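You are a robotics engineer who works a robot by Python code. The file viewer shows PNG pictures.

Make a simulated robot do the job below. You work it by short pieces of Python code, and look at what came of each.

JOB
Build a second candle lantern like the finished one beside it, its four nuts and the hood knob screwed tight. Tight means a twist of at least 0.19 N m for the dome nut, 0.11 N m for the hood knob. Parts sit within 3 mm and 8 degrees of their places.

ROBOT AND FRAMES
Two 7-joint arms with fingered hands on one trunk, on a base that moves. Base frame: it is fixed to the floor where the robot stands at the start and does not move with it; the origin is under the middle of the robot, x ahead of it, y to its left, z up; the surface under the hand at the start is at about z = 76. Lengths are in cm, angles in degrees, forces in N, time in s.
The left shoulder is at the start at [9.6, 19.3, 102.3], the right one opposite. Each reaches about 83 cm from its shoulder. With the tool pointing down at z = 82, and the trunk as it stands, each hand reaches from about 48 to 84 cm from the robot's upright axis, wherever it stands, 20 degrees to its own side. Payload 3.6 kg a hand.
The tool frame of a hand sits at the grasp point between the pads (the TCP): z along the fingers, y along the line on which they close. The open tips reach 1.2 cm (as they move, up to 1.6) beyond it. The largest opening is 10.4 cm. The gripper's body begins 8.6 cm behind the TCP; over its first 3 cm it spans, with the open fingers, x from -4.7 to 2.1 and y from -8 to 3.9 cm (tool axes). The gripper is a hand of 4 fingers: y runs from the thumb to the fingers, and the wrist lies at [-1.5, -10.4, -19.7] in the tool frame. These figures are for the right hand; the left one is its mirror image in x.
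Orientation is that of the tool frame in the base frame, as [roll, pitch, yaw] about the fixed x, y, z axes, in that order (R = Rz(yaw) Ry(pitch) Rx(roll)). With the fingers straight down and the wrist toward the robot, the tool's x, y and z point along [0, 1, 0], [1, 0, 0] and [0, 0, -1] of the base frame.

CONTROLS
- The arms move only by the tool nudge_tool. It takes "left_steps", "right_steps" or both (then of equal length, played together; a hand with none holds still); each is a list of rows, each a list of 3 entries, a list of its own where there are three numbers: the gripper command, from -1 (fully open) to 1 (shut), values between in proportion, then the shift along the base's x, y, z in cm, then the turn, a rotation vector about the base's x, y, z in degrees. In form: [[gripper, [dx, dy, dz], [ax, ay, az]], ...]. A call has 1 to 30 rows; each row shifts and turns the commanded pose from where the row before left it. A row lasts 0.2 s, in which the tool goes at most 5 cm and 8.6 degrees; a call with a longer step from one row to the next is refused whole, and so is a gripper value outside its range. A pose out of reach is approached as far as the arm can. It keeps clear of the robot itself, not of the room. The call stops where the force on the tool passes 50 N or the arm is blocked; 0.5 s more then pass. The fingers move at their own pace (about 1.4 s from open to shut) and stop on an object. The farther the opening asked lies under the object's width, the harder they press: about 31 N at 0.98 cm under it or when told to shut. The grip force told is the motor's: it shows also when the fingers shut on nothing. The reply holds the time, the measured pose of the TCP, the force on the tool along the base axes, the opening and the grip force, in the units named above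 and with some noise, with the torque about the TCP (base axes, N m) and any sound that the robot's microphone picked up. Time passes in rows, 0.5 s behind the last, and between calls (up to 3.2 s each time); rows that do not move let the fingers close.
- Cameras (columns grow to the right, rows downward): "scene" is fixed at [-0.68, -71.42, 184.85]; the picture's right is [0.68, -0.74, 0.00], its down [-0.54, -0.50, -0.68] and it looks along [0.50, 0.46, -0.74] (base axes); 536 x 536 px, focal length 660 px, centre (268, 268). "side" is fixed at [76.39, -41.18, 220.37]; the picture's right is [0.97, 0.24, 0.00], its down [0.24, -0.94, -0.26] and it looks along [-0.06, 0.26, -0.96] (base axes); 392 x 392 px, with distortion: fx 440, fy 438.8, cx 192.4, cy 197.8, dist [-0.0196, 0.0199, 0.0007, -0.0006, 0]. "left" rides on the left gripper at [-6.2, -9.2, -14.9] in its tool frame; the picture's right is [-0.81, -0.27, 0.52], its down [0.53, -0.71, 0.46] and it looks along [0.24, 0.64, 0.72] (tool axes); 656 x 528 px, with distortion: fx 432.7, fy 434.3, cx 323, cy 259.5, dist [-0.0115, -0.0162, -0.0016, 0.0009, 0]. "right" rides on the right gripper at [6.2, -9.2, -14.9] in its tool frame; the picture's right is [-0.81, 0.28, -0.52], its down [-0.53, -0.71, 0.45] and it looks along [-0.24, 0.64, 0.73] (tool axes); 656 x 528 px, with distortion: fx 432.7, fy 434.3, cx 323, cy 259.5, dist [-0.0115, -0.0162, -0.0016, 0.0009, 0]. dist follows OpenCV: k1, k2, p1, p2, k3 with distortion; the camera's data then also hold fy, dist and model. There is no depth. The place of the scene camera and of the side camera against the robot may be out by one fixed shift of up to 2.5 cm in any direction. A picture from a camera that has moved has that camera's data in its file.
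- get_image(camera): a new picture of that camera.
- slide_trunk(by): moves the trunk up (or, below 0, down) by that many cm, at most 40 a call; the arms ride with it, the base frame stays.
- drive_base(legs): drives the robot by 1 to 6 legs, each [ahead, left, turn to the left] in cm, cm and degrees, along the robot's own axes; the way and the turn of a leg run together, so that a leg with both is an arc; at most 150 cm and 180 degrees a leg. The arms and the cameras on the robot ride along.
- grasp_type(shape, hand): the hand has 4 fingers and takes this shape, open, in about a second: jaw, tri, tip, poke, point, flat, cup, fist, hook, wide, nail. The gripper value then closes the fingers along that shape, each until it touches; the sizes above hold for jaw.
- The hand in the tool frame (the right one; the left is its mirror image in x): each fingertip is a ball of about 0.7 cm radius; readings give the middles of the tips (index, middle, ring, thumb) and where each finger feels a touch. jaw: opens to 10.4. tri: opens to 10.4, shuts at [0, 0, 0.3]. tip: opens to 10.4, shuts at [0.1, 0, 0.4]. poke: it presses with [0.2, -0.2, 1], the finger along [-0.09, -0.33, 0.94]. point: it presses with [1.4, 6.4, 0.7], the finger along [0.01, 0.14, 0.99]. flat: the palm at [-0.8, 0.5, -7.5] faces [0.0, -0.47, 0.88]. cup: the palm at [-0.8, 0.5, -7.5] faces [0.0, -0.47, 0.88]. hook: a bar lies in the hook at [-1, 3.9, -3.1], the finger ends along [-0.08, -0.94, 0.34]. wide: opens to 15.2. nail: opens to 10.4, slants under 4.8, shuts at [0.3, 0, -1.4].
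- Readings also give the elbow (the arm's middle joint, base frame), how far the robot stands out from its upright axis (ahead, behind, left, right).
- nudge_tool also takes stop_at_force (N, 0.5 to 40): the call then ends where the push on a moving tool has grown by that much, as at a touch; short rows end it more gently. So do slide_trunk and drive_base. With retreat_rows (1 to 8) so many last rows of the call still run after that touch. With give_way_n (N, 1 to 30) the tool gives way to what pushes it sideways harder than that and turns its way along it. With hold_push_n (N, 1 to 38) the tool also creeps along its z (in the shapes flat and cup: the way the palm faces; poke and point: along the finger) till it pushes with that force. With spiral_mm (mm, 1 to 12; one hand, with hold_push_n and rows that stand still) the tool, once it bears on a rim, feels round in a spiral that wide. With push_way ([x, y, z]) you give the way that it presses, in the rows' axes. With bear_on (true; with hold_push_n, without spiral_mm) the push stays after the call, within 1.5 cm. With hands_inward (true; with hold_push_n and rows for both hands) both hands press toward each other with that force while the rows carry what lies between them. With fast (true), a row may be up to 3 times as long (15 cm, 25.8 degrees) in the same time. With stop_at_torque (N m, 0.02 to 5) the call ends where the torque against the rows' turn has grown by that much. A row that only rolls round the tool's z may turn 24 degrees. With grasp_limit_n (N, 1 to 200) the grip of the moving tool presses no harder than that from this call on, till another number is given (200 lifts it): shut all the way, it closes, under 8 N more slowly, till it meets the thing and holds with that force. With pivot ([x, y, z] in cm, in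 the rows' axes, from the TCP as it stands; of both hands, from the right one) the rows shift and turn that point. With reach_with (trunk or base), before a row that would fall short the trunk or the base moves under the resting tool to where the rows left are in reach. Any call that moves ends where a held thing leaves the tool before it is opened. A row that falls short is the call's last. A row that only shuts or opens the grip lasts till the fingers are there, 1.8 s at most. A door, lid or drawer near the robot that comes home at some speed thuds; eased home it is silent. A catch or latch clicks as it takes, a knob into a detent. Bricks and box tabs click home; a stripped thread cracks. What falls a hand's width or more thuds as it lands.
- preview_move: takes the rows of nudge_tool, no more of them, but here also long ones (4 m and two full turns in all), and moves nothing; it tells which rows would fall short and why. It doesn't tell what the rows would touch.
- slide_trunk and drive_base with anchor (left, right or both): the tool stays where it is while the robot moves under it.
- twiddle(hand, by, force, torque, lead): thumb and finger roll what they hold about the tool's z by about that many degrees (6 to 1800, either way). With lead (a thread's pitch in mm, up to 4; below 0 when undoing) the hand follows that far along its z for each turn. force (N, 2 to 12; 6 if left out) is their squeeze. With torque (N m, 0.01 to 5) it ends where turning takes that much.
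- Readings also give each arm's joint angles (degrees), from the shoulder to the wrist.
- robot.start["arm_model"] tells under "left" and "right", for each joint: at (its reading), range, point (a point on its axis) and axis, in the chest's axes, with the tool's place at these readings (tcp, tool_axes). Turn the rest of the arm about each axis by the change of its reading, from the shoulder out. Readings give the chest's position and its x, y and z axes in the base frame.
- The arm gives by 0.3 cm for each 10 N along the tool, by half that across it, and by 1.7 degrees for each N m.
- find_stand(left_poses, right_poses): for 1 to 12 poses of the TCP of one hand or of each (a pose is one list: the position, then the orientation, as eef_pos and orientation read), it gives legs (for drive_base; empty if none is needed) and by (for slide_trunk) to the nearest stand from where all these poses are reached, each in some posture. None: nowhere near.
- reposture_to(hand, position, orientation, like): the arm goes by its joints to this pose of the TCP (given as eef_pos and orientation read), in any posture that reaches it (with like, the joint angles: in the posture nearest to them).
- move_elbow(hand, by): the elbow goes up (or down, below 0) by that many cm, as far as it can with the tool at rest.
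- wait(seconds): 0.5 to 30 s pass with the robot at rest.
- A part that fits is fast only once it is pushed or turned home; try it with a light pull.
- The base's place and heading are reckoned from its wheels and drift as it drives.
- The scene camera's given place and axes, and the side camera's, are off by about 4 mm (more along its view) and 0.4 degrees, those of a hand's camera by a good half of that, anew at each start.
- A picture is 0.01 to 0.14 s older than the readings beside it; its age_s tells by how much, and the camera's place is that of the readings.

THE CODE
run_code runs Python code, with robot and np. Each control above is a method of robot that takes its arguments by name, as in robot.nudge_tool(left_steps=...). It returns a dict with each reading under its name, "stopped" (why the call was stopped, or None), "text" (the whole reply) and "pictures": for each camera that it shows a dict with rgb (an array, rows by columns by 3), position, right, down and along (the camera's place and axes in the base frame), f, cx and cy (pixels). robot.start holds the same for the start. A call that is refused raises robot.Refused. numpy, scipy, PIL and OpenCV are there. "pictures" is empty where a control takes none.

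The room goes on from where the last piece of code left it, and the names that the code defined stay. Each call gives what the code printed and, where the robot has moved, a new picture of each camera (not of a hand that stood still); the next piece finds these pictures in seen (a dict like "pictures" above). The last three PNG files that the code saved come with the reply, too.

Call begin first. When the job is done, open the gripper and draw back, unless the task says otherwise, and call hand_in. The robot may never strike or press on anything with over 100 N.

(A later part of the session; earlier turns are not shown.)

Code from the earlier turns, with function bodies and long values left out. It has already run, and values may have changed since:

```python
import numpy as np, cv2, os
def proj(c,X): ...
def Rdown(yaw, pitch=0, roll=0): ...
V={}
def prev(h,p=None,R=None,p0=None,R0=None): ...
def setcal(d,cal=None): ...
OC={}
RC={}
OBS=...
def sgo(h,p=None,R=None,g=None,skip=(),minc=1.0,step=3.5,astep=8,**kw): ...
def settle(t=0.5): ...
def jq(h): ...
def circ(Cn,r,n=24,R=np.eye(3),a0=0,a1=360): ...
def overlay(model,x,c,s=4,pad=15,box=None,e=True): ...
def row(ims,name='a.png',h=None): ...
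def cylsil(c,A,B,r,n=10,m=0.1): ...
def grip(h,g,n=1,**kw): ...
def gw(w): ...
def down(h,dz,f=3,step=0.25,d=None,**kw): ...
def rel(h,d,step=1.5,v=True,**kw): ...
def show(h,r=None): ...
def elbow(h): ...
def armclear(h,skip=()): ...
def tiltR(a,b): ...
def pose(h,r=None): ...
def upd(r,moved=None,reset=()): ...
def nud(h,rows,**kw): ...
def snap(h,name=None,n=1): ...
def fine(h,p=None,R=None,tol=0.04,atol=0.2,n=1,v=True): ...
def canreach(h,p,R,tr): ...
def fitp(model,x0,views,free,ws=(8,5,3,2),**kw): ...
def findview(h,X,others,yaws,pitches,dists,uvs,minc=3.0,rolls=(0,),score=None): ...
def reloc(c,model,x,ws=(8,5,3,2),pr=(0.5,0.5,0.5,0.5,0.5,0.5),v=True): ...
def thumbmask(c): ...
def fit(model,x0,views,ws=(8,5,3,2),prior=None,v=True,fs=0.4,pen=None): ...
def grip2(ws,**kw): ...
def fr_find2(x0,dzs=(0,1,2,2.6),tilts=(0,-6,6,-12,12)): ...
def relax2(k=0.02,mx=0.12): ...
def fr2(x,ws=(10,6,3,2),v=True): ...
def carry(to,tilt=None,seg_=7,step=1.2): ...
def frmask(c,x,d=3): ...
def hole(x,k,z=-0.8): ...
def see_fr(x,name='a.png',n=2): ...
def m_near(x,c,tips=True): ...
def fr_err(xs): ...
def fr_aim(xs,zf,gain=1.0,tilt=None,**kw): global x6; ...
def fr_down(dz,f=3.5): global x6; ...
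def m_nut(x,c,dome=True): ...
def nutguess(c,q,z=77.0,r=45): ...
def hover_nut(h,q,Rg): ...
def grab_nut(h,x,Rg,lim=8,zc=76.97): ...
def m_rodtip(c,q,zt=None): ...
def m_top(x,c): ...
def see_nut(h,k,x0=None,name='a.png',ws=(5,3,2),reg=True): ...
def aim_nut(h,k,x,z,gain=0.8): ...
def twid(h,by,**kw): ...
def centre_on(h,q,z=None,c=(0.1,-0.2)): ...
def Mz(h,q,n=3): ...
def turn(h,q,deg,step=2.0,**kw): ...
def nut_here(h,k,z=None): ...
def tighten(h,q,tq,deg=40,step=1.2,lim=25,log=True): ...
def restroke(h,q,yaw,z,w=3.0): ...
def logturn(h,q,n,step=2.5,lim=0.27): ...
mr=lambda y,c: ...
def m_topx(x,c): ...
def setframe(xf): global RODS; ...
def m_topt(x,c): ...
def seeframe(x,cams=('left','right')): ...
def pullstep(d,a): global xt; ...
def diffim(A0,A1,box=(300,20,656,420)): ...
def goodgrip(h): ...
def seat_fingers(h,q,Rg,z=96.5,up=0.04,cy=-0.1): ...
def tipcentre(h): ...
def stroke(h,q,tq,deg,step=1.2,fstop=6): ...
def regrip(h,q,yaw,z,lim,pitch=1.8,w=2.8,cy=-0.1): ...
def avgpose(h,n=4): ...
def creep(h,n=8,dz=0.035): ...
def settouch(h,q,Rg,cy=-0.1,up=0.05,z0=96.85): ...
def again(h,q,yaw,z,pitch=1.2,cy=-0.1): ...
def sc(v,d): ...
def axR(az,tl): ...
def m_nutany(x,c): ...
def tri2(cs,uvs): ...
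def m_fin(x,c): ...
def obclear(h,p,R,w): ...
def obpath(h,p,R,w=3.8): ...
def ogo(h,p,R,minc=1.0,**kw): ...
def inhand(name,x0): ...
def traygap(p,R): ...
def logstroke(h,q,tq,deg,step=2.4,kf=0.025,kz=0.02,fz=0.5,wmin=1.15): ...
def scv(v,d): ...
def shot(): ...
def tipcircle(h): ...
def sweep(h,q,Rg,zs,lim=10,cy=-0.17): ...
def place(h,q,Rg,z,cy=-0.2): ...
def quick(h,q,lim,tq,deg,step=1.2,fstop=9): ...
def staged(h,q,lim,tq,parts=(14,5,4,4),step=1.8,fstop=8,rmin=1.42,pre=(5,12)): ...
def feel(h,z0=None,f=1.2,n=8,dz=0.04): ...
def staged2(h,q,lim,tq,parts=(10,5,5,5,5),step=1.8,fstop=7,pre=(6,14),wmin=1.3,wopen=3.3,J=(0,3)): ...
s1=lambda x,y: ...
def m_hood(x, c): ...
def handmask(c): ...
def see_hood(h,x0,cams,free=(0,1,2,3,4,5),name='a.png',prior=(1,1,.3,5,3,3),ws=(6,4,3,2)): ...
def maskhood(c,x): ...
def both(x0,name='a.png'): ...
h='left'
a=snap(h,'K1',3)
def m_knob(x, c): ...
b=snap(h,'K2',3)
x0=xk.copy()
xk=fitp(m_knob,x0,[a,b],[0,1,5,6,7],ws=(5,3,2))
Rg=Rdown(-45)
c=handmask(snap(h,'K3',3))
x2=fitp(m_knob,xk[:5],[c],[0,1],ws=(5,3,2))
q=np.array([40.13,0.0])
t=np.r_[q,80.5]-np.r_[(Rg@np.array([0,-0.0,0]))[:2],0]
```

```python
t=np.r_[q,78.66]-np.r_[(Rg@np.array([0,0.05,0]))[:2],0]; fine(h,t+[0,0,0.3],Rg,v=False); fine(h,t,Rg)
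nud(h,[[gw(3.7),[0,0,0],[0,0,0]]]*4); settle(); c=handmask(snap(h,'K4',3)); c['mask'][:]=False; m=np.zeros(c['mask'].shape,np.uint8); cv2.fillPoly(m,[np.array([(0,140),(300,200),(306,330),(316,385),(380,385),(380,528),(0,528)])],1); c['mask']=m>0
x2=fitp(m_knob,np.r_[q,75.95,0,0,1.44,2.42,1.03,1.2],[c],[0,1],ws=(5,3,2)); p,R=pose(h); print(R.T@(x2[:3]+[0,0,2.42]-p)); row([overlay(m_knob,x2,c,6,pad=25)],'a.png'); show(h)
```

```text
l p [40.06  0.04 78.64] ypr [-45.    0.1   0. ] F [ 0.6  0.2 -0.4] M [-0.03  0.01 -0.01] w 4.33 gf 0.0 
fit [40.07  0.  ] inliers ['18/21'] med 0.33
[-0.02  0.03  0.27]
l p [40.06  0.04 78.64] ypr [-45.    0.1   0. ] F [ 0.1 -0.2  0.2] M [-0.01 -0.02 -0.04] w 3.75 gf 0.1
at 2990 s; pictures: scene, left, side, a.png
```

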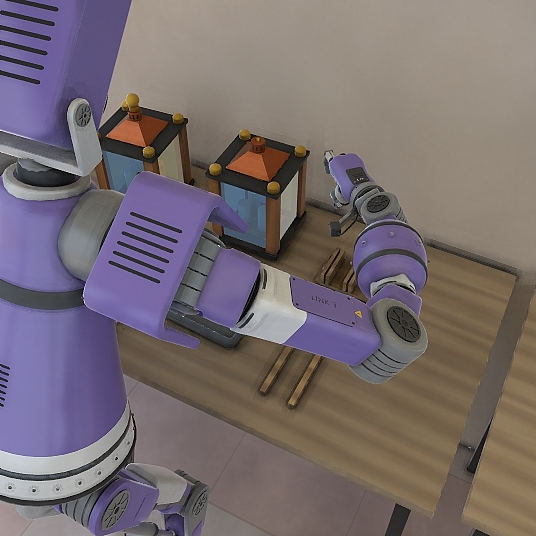

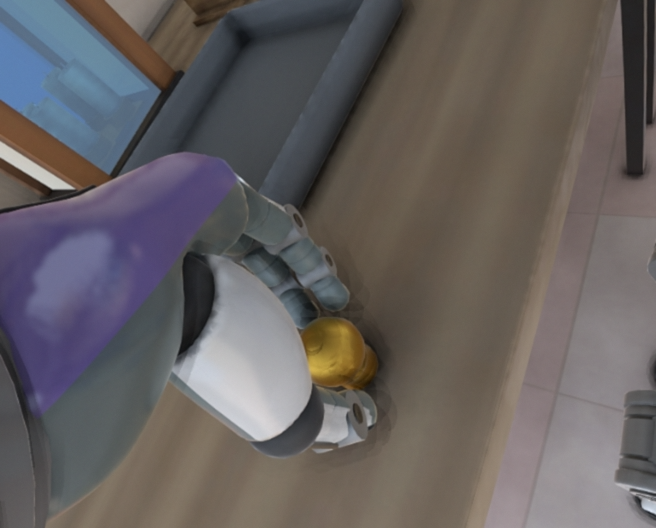

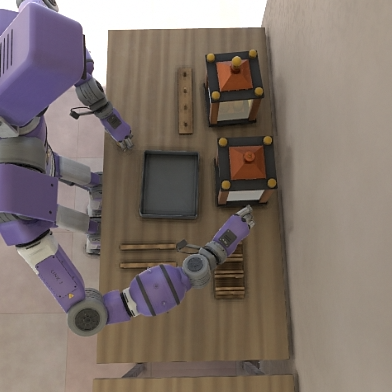

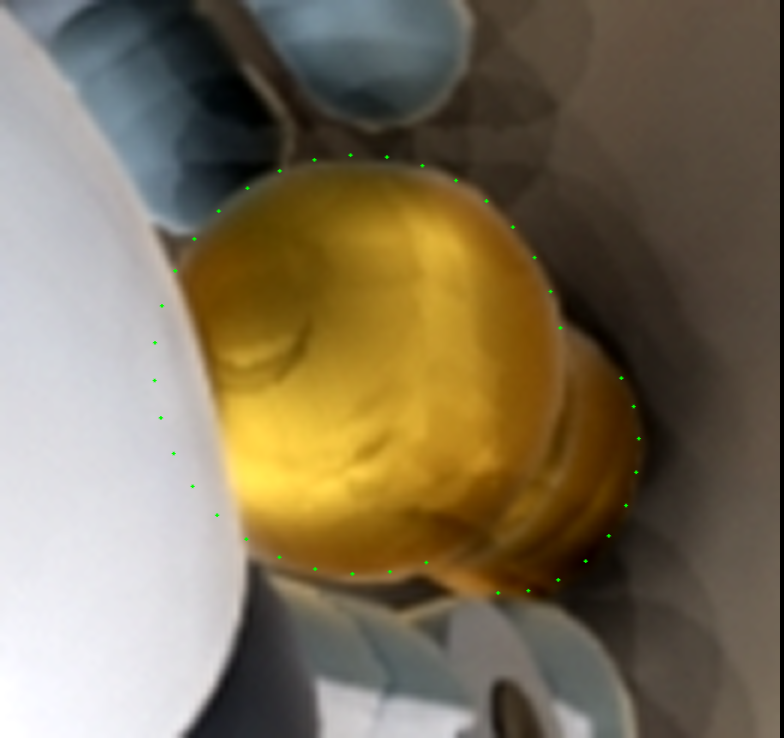

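```python
def kmask(c):
    m=np.zeros(c['rgb'].shape[:2],np.uint8); cv2.fillPoly(m,[np.array([(0,140),(300,200),(356,290),(356,318),(340,322),(306,330),(316,368),(375,372),(380,528),(0,528)])],1); c['mask']=m>0; return c
ims=[]
for l in (4,8):
    grip(h,1.0,grasp_limit_n=l); r=settle(1.0); show(h); print('   ',tipcircle(h),[r['left_fingertips'][j] for j in (0,1,3)])
    c=kmask(snap(h,'K5',2)); ims.append(overlay(m_knob,x2,c,6,box=[285,290,395,410]))
row(ims,'a.png')
```

```text
l p [40.06  0.04 78.64] ypr [-45.    0.1   0. ] F [ 0.1 -0.2 -0.1] M [-0.02  0.01  0.02] w 2.44 gf 4.2 touch [[-0.57, 1.47, 0.17], [0.71, 1.49, 0.17], None, [0.02, -1.43, 0.04]]
    (array([0.18, 0.14]), np.float64(1.9583629626484758)) [[-0.9, 1.77, 0.45], [0.9, 1.96, 0.38], [-0.02, -1.81, 0.32]]
l p [40.04  0.04 78.61] ypr [-45.    0.2   0.1] F [0.1 0.  0. ] M [ 0.    0.   -0.05] w 2.44 gf 8.2 touch [[-0.61, 1.36, 0.16], [0.66, 1.52, 0.19], None, [-0.03, -1.31, 0.0]]
    (array([0.08, 0.04]), np.float64(1.9883245779254761)) [[-0.9, 1.77, 0.45], [0.79, 1.9, 0.42], [-0.08, -1.94, 0.37]]
at 2994 s; pictures: scene, left, side, a.png
```

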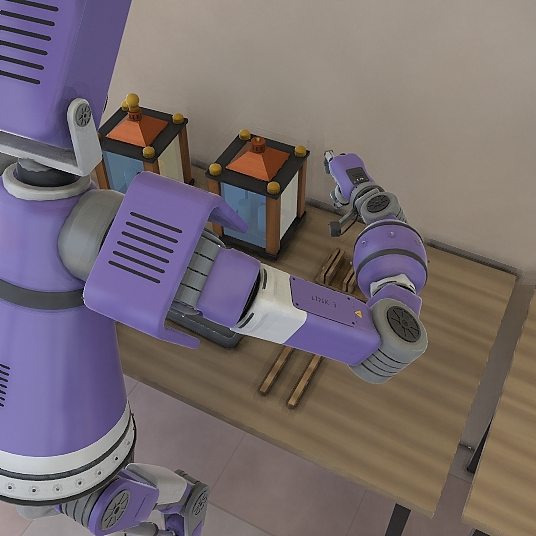

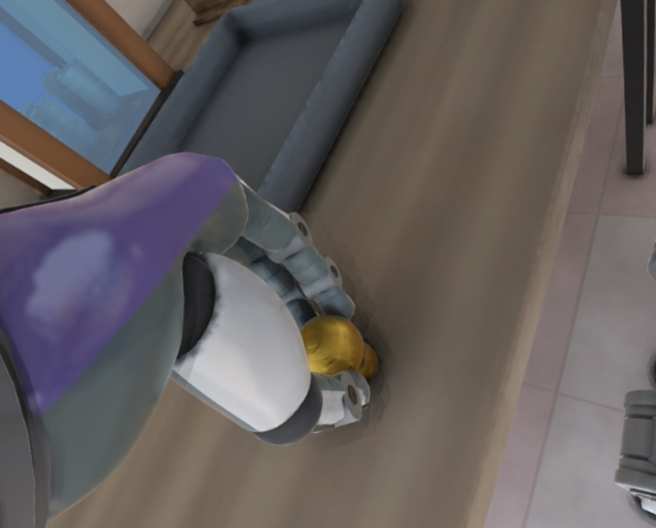

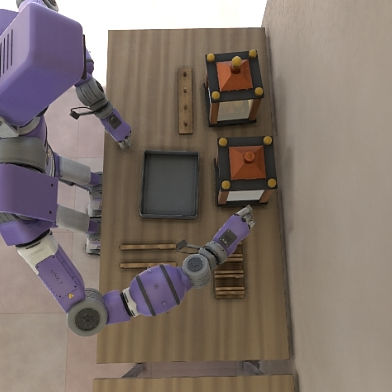

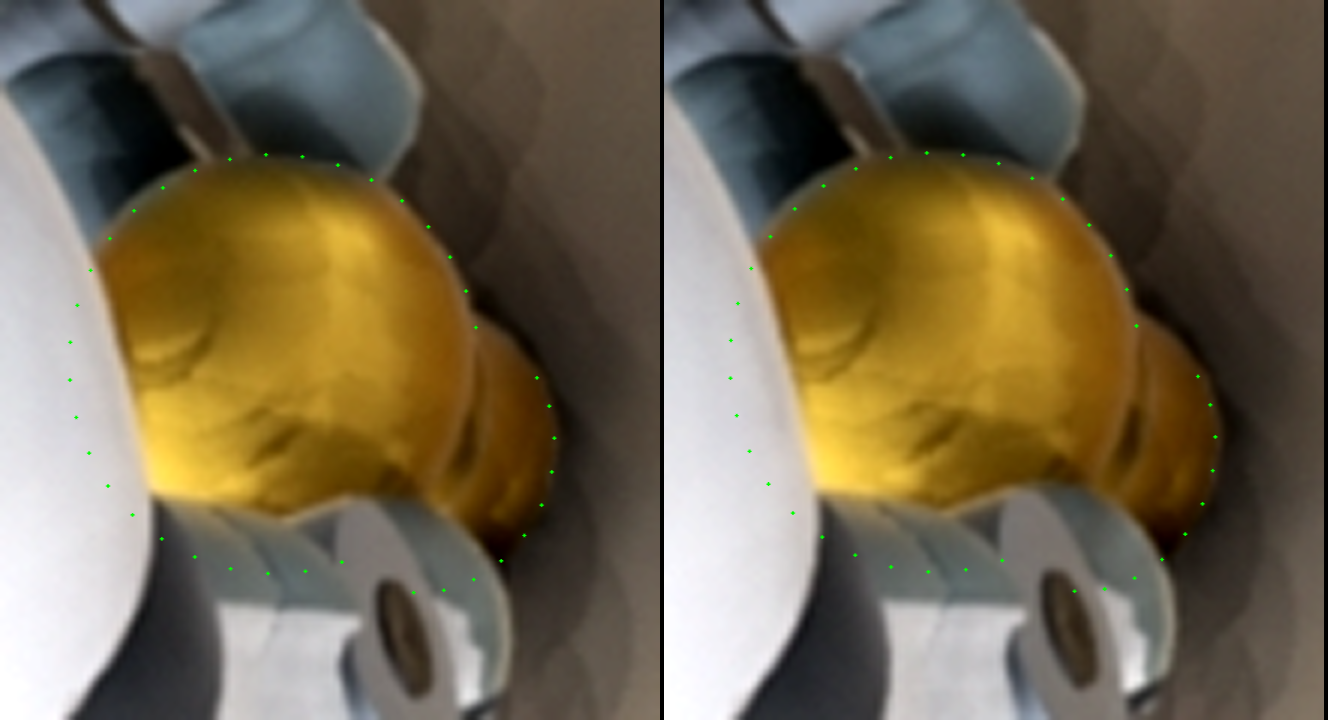

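```python
p,R=pose(h); KB=R.T@(x2[:3]-p); print('bottom in hand',KB.round(2))
rel(h,[0,0,0.5],v=False); rel(h,[0,0,0.5],v=False); ims=[]
for i in range(2):
    r=settle(0.5 if i==0 else 4); show(h); p,R=pose(h); c=kmask(snap(h,'K5',2)); ims.append(overlay(m_knob,np.r_[p+R@KB,0,0,x2[5:]],c,6,box=[285,290,395,410]))
row(ims,'a.png')
```

```text
bottom in hand [-0.01  0.05  2.67]
l p [40.07 -0.03 79.62] ypr [-45.1   0.3   0.2] F [ 0.1  0.1 -1. ] M [0.01 0.02 0.01] w 2.44 gf 7.3 touch [[-0.6, 1.41, 0.2], [0.68, 1.51, 0.13], None, [-0.02, -1.29, -0.02]]
l p [40.07 -0.03 79.62] ypr [-45.1   0.3   0.2] F [-0.1 -0.  -1.3] M [ 0.01  0.03 -0.02] w 2.38 gf 7.8 touch [[-0.56, 1.44, 0.19], [0.77, 1.48, 0.11], None, [0.04, -1.41, 0.08]]
at 3000 s; pictures: scene, left, side, a.png
```

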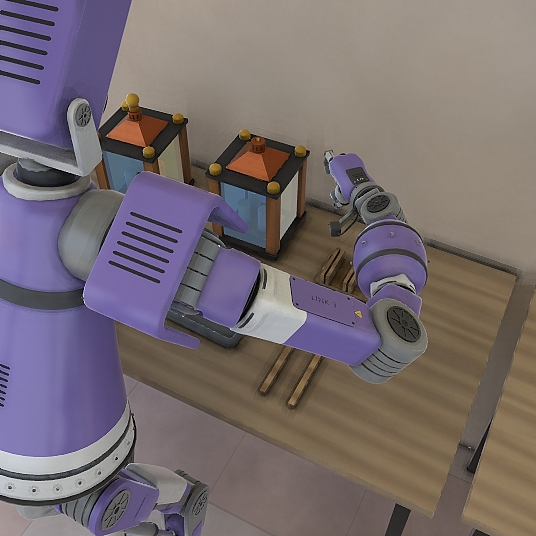

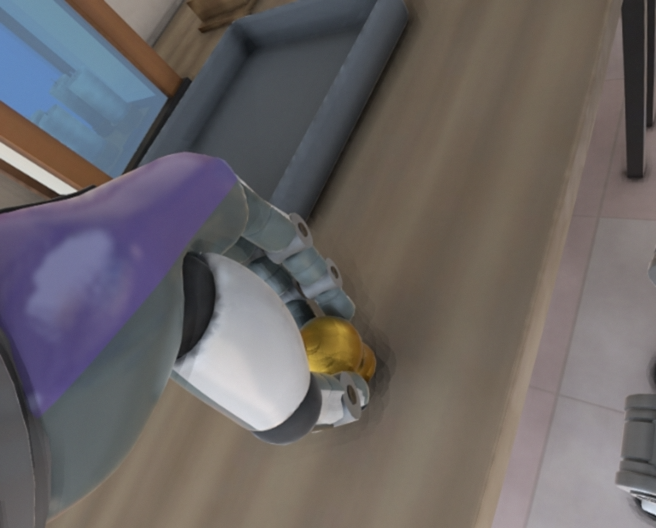

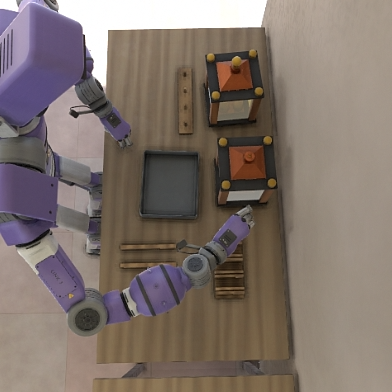

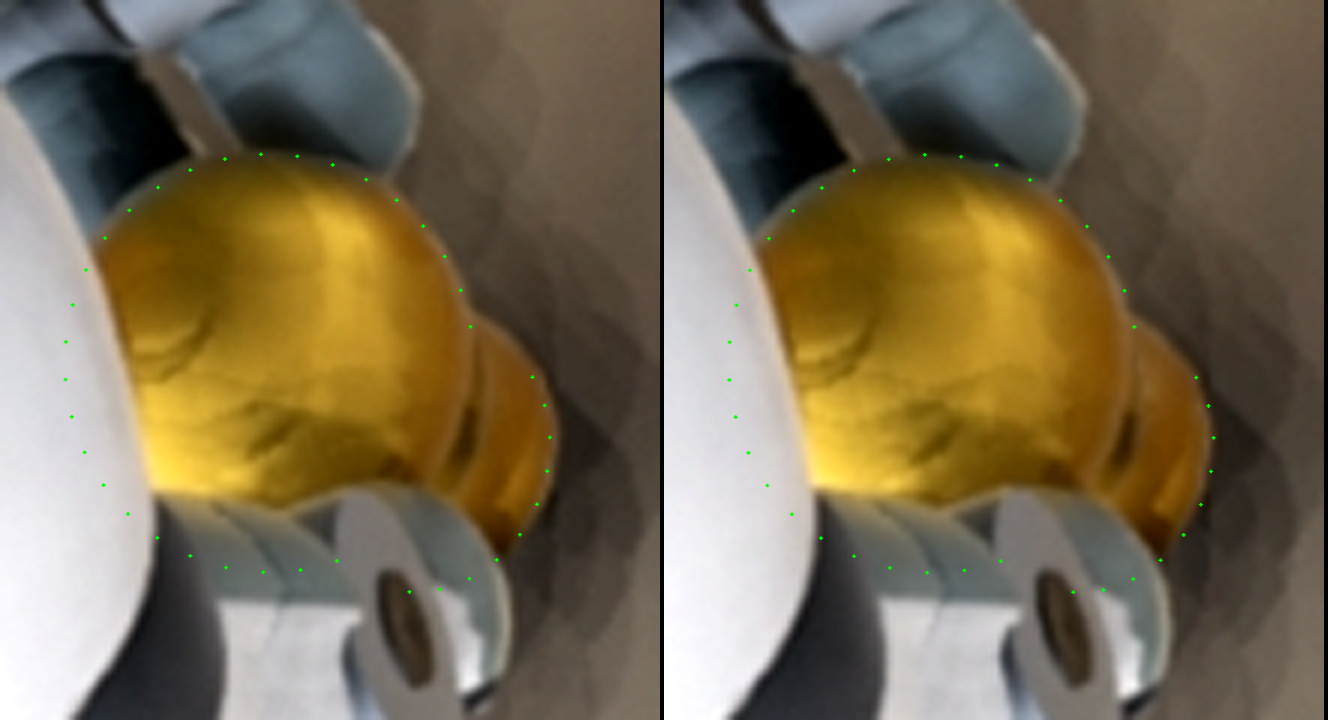

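```python
def inhand(c,KB,v=True):
    p,R=c['tp'],c['tR']; C0=p+R@KB
    cc=dict(c); cc['p0']=p+R@OC[c['h']]; cc['R0']=RC[c['h']]@R.T; setcal(cc)
    x=fitp(m_knob,np.r_[C0,0,0,1.42,2.42,1.03,1.2],[cc],[0,1,3,4],ws=(3,2),v=False,prior=[1,1,20,20])
    if v: print('   bottom',(R.T@(x[:3]-p)).round(3),'tilt',x[3:5].round(1),'ball',(R.T@(x[:3]+tiltR(x[3],x[4])[:,2]*2.42-p)).round(3))
    return x
inhand(c,KB)
for i in range(2):
    r=settle(3); c=kmask(snap(h,'K5',3)); inhand(c,KB)
show(h)
```

```text
bottom [-0.    0.03  2.67] tilt [-0.1  0.4] ball [0.02 0.03 0.24]
   bottom [0.   0.03 2.67] tilt [-0.   0.4] ball [0.02 0.03 0.24]
   bottom [0.   0.03 2.67] tilt [-0.1  0.4] ball [0.02 0.03 0.24]
l p [40.07 -0.03 79.62] ypr [-45.1   0.3   0.2] F [-0.1  0.1 -1.4] M [ 0.   -0.03  0.02] w 2.38 gf 7.9 touch [[-0.53, 1.34, 0.27], [0.81, 1.45, 0.09], None, [0.03, -1.38, 0.1]]
at 3006 s; pictures: scene, side
```

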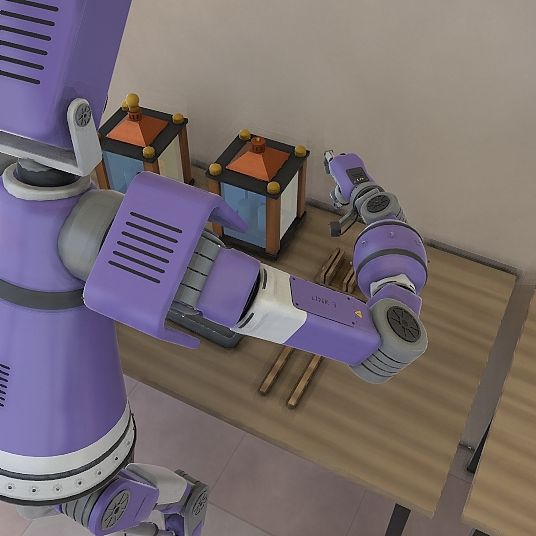

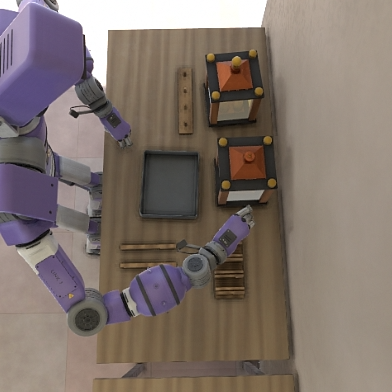

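```python
ST=np.array([81.06,-14.73,101.65])
others=[(ST+[0,0,2.5],Rdown(y)) for y in (30,10,-10,-40,-70,-100)]+[(np.array([70,-12,107.]),Rdown(10))]
L=findview('right',ST,others,[30,45,60,75,90],[35,45,55,65],[20,23,26],[(150,200),(200,130),(150,300),(220,250)],minc=3,score=lambda v,d:0.6*d+40*abs(abs(v[2])-0.15))
n=0;L2=[]
for l in L:
    if canreach('right',l[1],l[2],23.6):
        print(round(l[0],1),l[1].round(1),l[3],(l[1]+l[2]@OC['right']).round(1),prev('right',l[1],l[2])[:22]); n+=1; L2.append(l)
        if n>9: break
```

```text
14.0 [ 83.8 -25.3 101.2] (45, 45, 0, 23, (150, 200), 4.1, 4.1) [ 67.5 -32.9 105.2] every row is in reach

14.0 [ 86.5 -24.2 101.2] (60, 45, 0, 23, (150, 200), 3.4, 4.0) [ 72.6 -35.8 105.2] every row is in reach

14.0 [ 81.  -25.6 101.2] (30, 45, 0, 23, (150, 200), 4.1, 4.0) [ 63.2 -28.8 105.2] every row is in reach

14.0 [ 83.  -25.9  98. ] (45, 35, 0, 23, (200, 130), 3.0, 4.8) [ 67.3 -32.9 105. ] every row is in reach

15.8 [ 78.7 -27.5 101.6] (30, 45, 0, 26, (150, 200), 5.7, 5.6) [ 60.9 -30.6 105.7] every row is in reach

15.8 [ 82.  -27.7 101.6] (45, 45, 0, 26, (150, 200), 6.0, 5.7) [ 65.7 -35.3 105.7] every row is in reach

15.8 [ 85.4 -27.  101.6] (60, 45, 0, 26, (150, 200), 5.7, 5.6) [ 71.5 -38.6 105.7] every row is in reach

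15.8 [ 81.2 -28.3  98.5] (45, 35, 0, 26, (200, 130), 4.5, 6.5) [ 65.5 -35.2 105.4] every row is in reach

15.8 [ 84.7 -27.8  98.5] (60, 35, 0, 26, (200, 130), 3.9, 6.6) [ 71.3 -38.6 105.4] every row is in reach

15.8 [ 77.7 -27.8  98.5] (30, 35, 0, 26, (200, 130), 4.5, 6.6) [ 60.7 -30.5 105.4] every row is in reach
at 3006 s; pictures: scene, side
```

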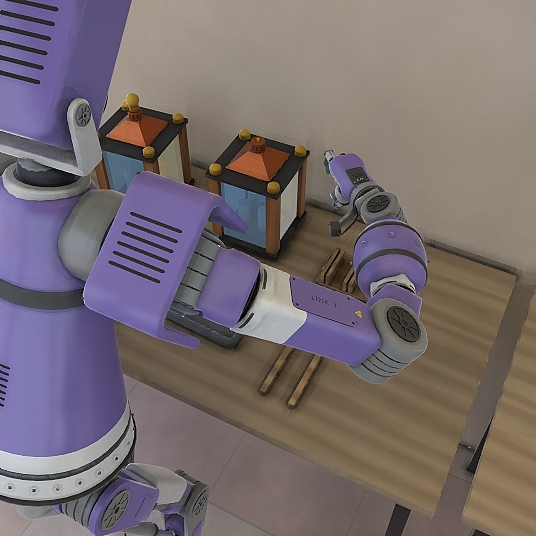

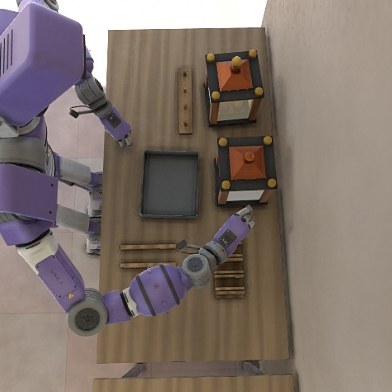

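```python
l=L2[6]; sgo('right',l[1],l[2],step=2); print(jq('right'),armclear('right'))
h='left'; KB=np.array([0.0,0.03,2.67])
sgo(h,[42,-1.5,84],Rdown(-45),step=1.5); print(jq(h))
sgo(h,[52,-7,88],Rdown(-40),step=2); print(jq(h))
sgo(h,[62,-10,100],Rdown(-20),step=2.2,astep=4); print(jq(h),elbow(h),armclear(h))
sgo(h,[70,-12,107.5],Rdown(0),step=2.2,astep=4); print(jq(h),elbow(h),armclear(h))
c=kmask(snap(h,'K5',2)); x_=inhand(c,KB)
```

```text
r p [ 85.35 -26.98 101.63] ypr [60.  45.1 -0. ] F [0.8 0.3 0.5] M [ 0.    0.01 -0.01] w 3.22 gf 0.1 
[ 67.3  31.4 -37.9  57.3 126.2 -51.1 -82.1] (18.2, 'wall')
l p [41.97 -1.47 84.01] ypr [-45.   -0.1  -0. ] F [-0.9  0.5 -1. ] M [0.   0.   0.02] w 2.31 gf 8.2 touch [[-0.58, 1.41, 0.13], [0.72, 1.57, 0.25], None, [-0.11, -1.3, -0.06]]
[  0.8  63.7 -40.2 142.6  13.1 -47.5  24.7]
l p [52.   -6.98 88.04] ypr [-40.   -0.   -0.1] F [ 0.1  0.5 -1.7] M [-0.01  0.    0.02] w 2.35 gf 7.9 touch [[-0.47, 1.36, 0.25], [0.67, 1.52, 0.11], None, [-0.05, -1.35, 0.1]]
[ 24.7  43.8 -42.5 136.9  24.6 -70.4  20.9]
l p [ 62.   -10.02  99.99] ypr [-20.   -0.1  -0.1] F [ 1.1 -0.  -1.8] M [ 0.03 -0.01  0.03] w 2.24 gf 7.8 touch [[-0.45, 1.3, 0.17], [0.65, 1.53, 0.21], None, [0.03, -1.37, 0.0]]
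[  50.    23.2  -38.8  130.6   25.1 -102.9   34.6] [ 41.83  15.34 101.92] (19.9, 'table')
l p [ 70.05 -11.99 107.51] ypr [ 0.  -0.1  0. ] F [ 0.3 -0.6 -1.6] M [-0.03 -0.03  0.03] w 2.24 gf 7.6 touch [[-0.58, 1.29, 0.19], [0.73, 1.52, 0.24], None, [-0.01, -1.46, -0.04]]
[  70.8   12.8  -42.5  112.5   21.7 -114.3   49.3] [ 50.19   9.76 108.67] (16.6, 'fin')
   bottom [0.07 0.11 2.67] tilt [4. 1.] ball [0.11 0.27 0.26]
at 3014 s; pictures: scene, right, left, side
```

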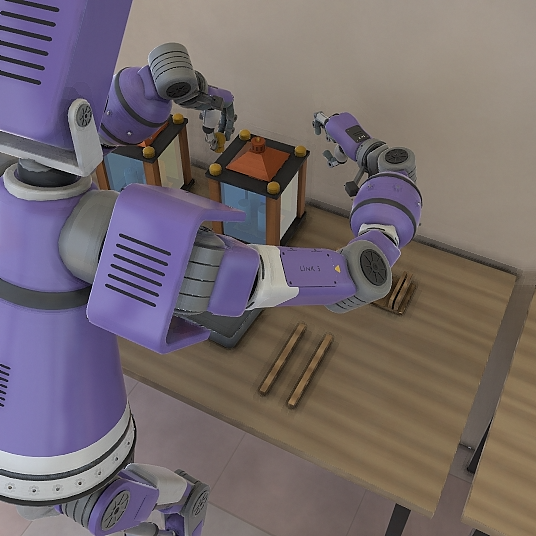

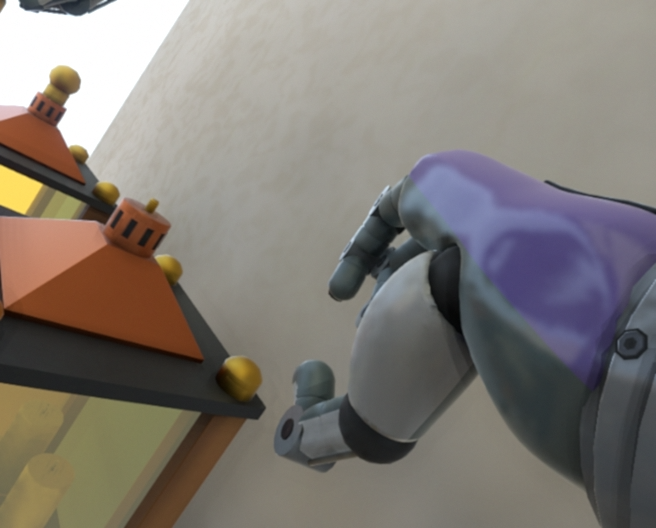

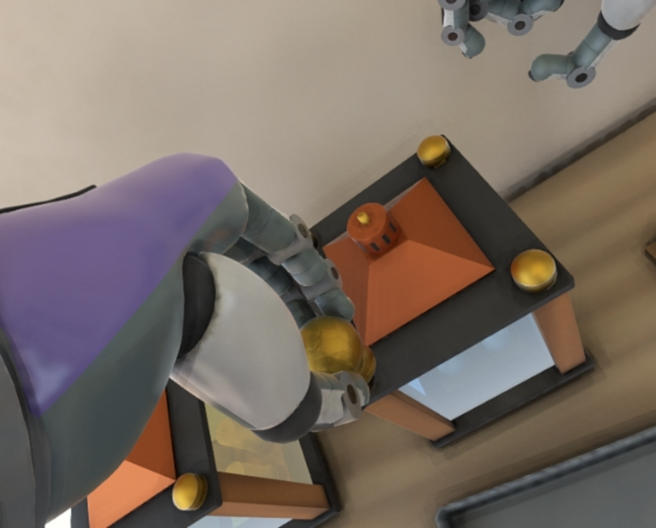

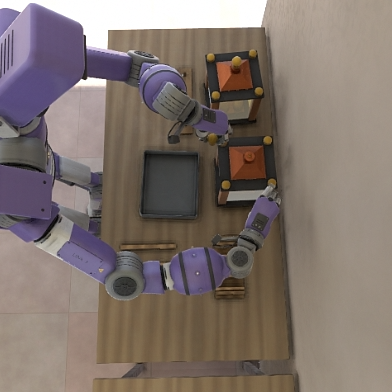

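```python
upd(robot.move_elbow(hand=h,by=12)); print(jq(h),elbow(h))
sgo(h,ST+[0,0,5.2],Rdown(5),step=2.0,astep=4,minc=0.5); print(jq(h),elbow(h),armclear(h))
def m_stud(x,c):
    C=np.array(x[:3]); az=np.degrees(np.arctan2(*(np.array(c['position'])-C)[1::-1])); out=[]; el=np.degrees(np.arctan2(c['position'][2]-C[2],np.linalg.norm((np.array(c['position'])-C)[:2])))
    B=C-[0,0,0.7]
    for s_ in cylsil(c,B-[0,0,1.5 if el<30 else 0.9],B,1.47,5,0.1): out.append((s_,'edge','rgb'))
    out.append((circ(B,1.47,12,np.eye(3),az+105,az+255),'edge','rgb'))
    if el>30: out.append((circ(B,1.47,10,np.eye(3),az-70,az+70),'edge','rgb'))
    for s_ in cylsil(c,B,C,0.29,3,0.25): out.append((s_,'edge','rgb'))
    out.append((circ(C,0.29,5,np.eye(3),az+120,az+240),'edge','rgb'))
    return out
def see_knob(x0=None,name='a.png',stud=True,st=None):
    global ST
    a=kmask(snap('left','K6',2)); b=thumbmask(snap('right','K7',2)); p,R=pose('left')
    x0=np.r_[p+R@KB,0,0] if x0 is None else x0
    x=fitp(m_knob,np.r_[x0[:5],1.42,2.42,1.03,1.2],[a,b],[0,1,2,3,4],ws=(5,3,2),prior=[1,1,1,10,10])
    if stud: ST=fit(m_stud,ST,[a,b],ws=(4,3,2),prior=[1,1,1])
    print('   knob-stud',(x[:3]-ST).round(2),'tilt',x[3:5].round(1),'in hand',(R.T@(x[:3]-p)).round(2)); ims=[]
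    for c in (a,b):
        uv=proj(c,0.5*(x[:3]+ST)+[0,0,0.8])[0]; ims.append(overlay(lambda y,cc:m_knob(y,cc)+m_stud(ST,cc),x,c,5,box=[int(uv[0]-75),int(uv[1]-80),int(uv[0]+75),int(uv[1]+80)]))
    row(ims,name); return x
settle(); show(h); xk=see_knob()
```

```text
[ 95.2  27.8 -71.8 112.6  46.5 -97.7  74.3] [ 52.81  16.5  120.13]
l p [ 81.09 -14.75 106.83] ypr [ 5. -0.  0.] F [-0.  -0.9 -0.5] M [-0.    0.03 -0.03] w 2.27 gf 7.4 touch [[-0.55, 1.29, 0.14], [0.61, 1.39, 0.05], None, [-0.01, -1.34, -0.05]]
[ 98.1  14.4 -73.   80.2  43.6 -87.   64.8] [ 55.18   9.62 121.02] (20.9, 'finknob')
l p [ 81.09 -14.75 106.83] ypr [ 5. -0.  0.] F [-0.2  0.  -1.4] M [0.01 0.02 0.01] w 2.27 gf 7.7 touch [[-0.61, 1.29, 0.24], [0.68, 1.38, 0.18], None, [0.01, -1.39, 0.0]]
fit [ 81.29 -14.92 104.2    2.27   5.63] inliers ['6/8', '33/43'] med 0.38
fit [ 81.04 -14.8  101.63] inliers ['26/32', '11/29'] med 0.7
   knob-stud [ 0.25 -0.12  2.57] tilt [2.3 5.6] in hand [-0.19  0.18  2.62]
at 3018 s; pictures: scene, left, side, a.png
```

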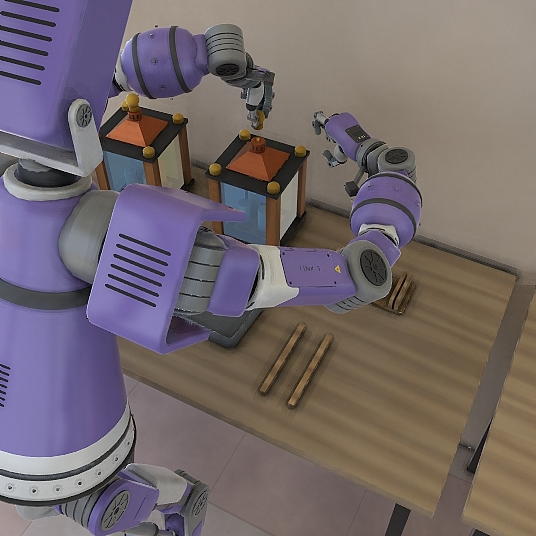

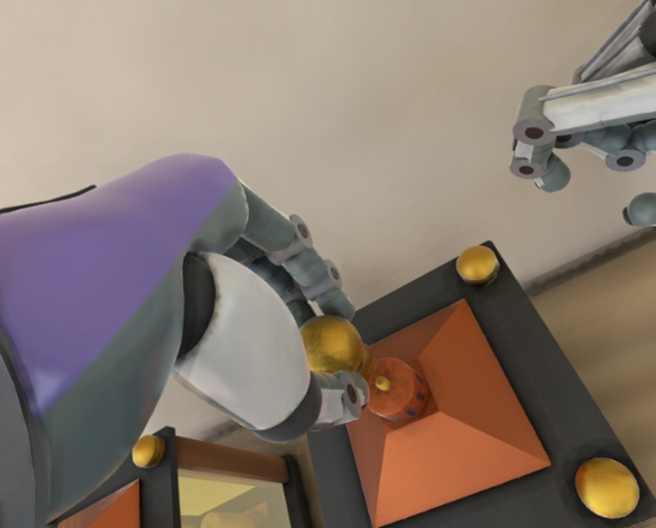

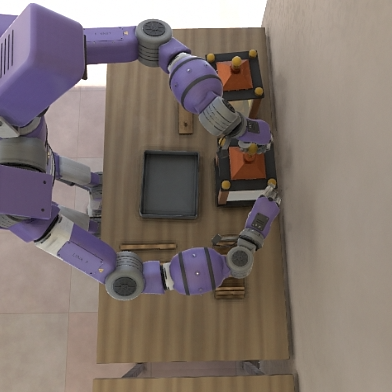

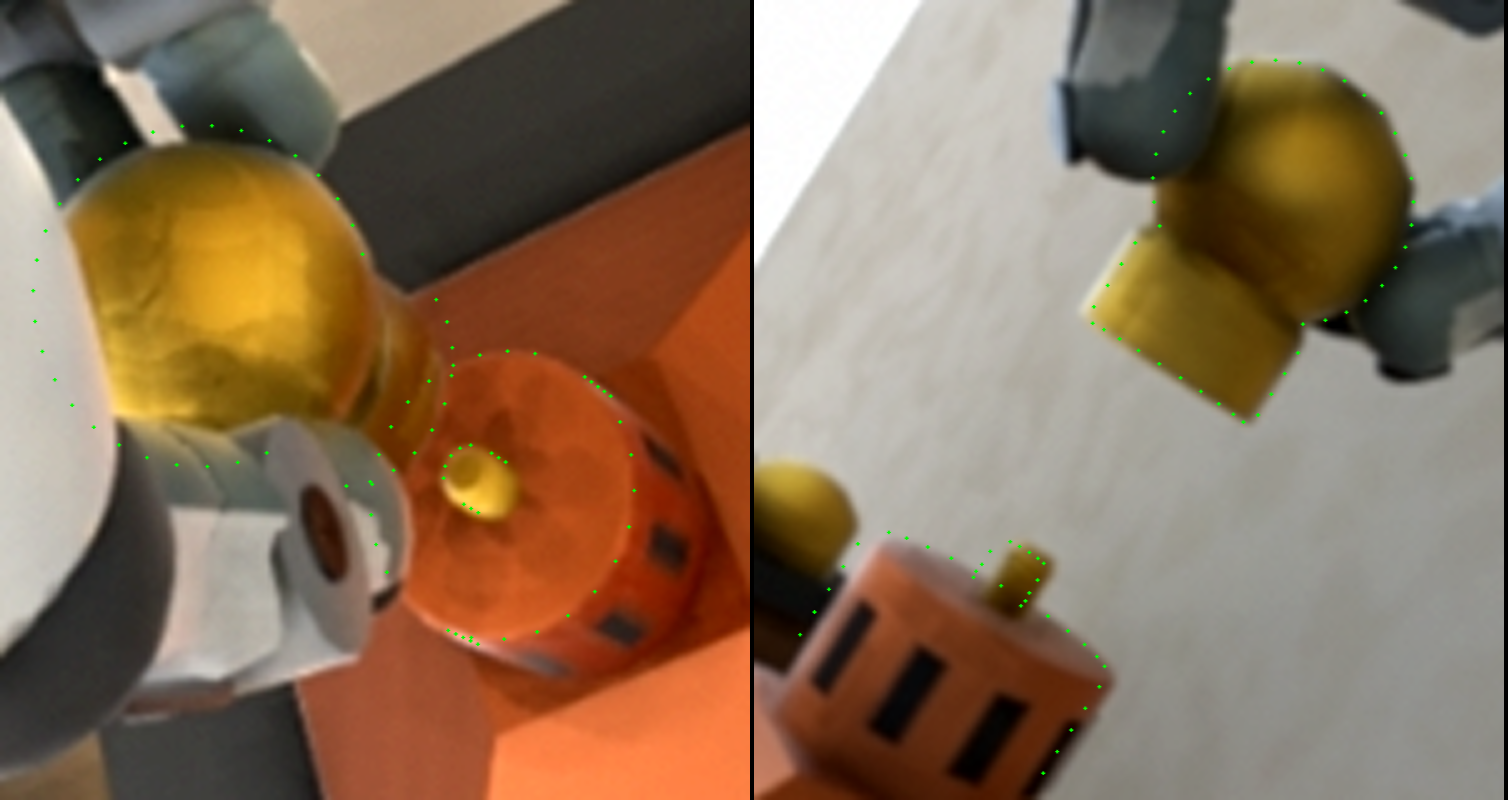

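```python
def m_knob2(x,c):
    out=m_knob(x,c); return [(a_,k,'rgb') for a_,k,ch in out]
KG=np.array([1.42,2.42,1.06,1.2])
def see_knob(x0=None,name='a.png',geo=False,zst=101.63,leftstud=True):
    global ST,KG
    a=kmask(snap('left','K6',2)); b=thumbmask(snap('right','K7',2)); p,R=pose('left')
    if leftstud:
        a2=dict(a); m=a['mask'].astype(np.uint8); cv2.circle(m,(345,358),34,1,-1); a2['mask']=m>0
        ST=fitp(m_stud,np.r_[ST[:2],zst],[a2],[0,1],ws=(4,3,2),v=False)
    reloc(b,m_stud,ST,ws=(5,3,2),pr=(.3,.3,.3,.3,.3,.3),v=False)
    x0=np.r_[p+R@KB,0,0] if x0 is None else x0
    fr=[0,1,2,3,4]+([5,6,7] if geo else [])
    x=fitp(m_knob2,np.r_[x0[:5],KG],[a,b],fr,ws=(5,3,2),prior=[1,1,1,10,10,.2,.2,.2][:len(fr)])
    if geo: KG=x[5:9].copy()
    print('   stud',ST.round(2),'knob-stud',(x[:3]-ST).round(2),'tilt',x[3:5].round(1),'in hand',(R.T@(x[:3]-p)).round(2),'cal',b['cal'].round(2)); ims=[]
    for c in (a,b):
        uv=proj(c,0.5*(x[:3]+ST)+[0,0,0.8])[0]; ims.append(overlay(lambda y,cc:m_knob(y,cc)+m_stud(ST,cc),x,c,5,box=[int(uv[0]-75),int(uv[1]-80),int(uv[0]+75),int(uv[1]+80)]))
    row(ims,name); return x
xk=see_knob(geo=True)
```

```text
fit [ 81.24 -14.72 104.28  -0.26  -1.47   1.39   2.33   1.02] inliers ['7/9', '37/45'] med 0.16
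   stud [ 81.03 -14.79 101.63] knob-stud [0.2  0.07 2.65] tilt [-0.3 -1.5] in hand [0.02 0.15 2.54] cal [-0.04 -0.09 -0.34  0.09 -0.01  0.26]
at 3018 s; pictures: a.png
```

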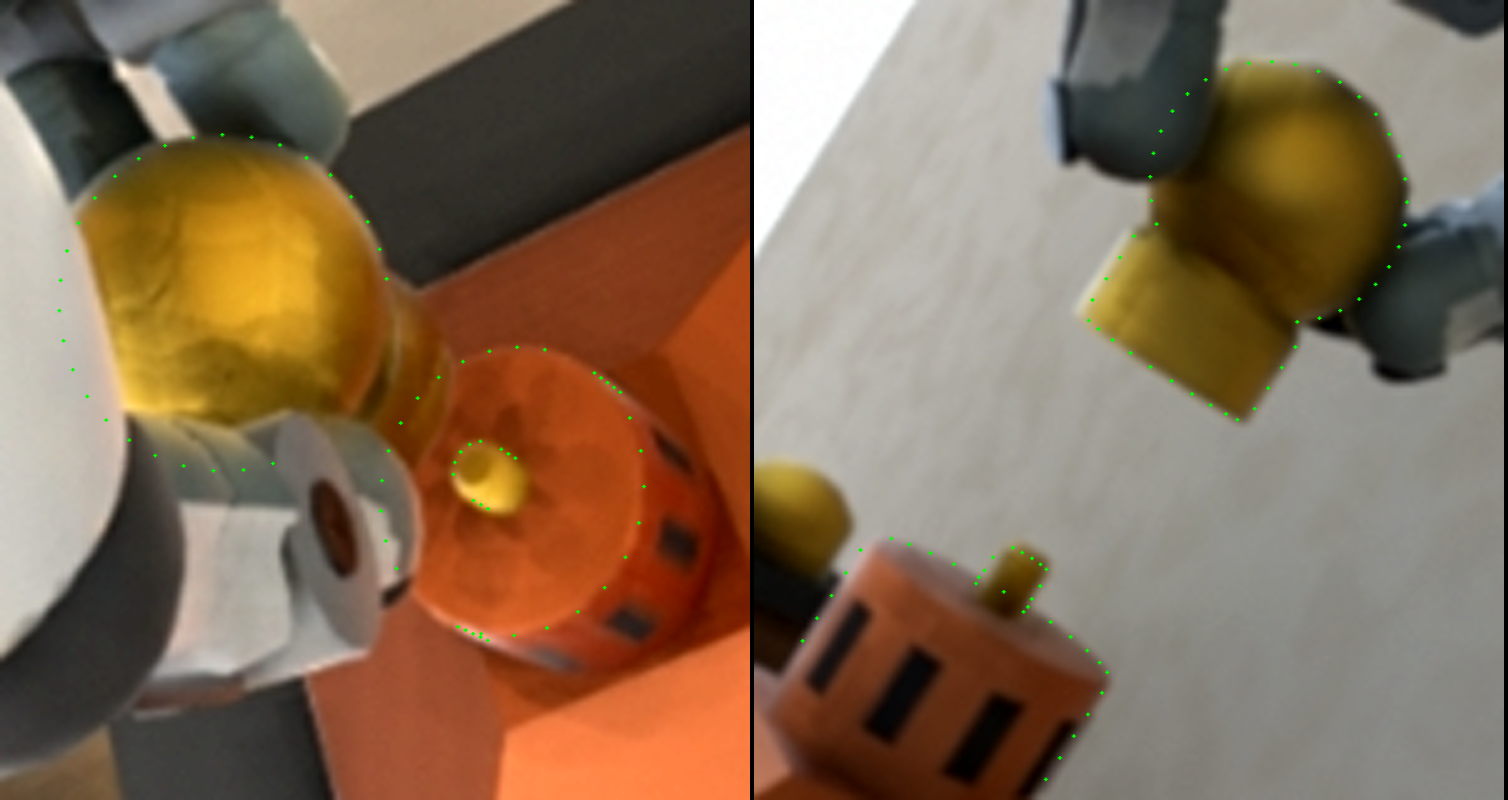

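```python
def m_knob2(x,c):
    out=[(a_,k,'rgb') for a_,k,ch in m_knob(x,c)]
    if c['h']=='left':
        xr=c.get('xref',x); R=tiltR(x[3],x[4]); cl=np.array(c['position'])-np.array(xr[:3]); az=np.degrees(np.arctan2(cl[1],cl[0]))
        out=out[:1]+[(circ(np.array(x[:3]),x[7],12,R,az-30,az+85),'edge','rgb')]
    return out
def kmask(c):
    m=np.zeros(c['rgb'].shape[:2],np.uint8); cv2.fillPoly(m,[np.array([(0,140),(300,200),(300,300),(303,330),(314,371),(362,371),(371,385),(371,528),(0,528)])],1); c['mask']=m>0; return c
KB=np.array([0.02,0.15,2.54])
p,R=pose(h); fine(h,p+[-0.2,-0.07,-0.6],R)
xk=see_knob()
c=V['K6']; row([overlay(m_knob2,xk,c,8,box=[290,300,400,400])],'b.png')
```

```text
l p [ 80.85 -14.81 106.17] ypr [5. 0. 0.] F [ 0.6 -0.7 -1.4] M [-0.02  0.05  0.02] w 2.27 gf 7.9 touch [[-0.59, 1.29, 0.15], [0.69, 1.39, 0.13], None, [0.06, -1.35, 0.04]]
fit [ 80.93 -14.83 103.64   0.64   0.16] inliers ['15/20', '37/44'] med 0.28
   stud [ 80.99 -14.78 101.63] knob-stud [-0.06 -0.05  2.01] tilt [0.6 0.2] in hand [-0.03  0.07  2.53] cal [-0.07 -0.11 -0.34  0.08  0.    0.26]
at 3018 s; pictures: scene, left, side, a.png, b.png
```

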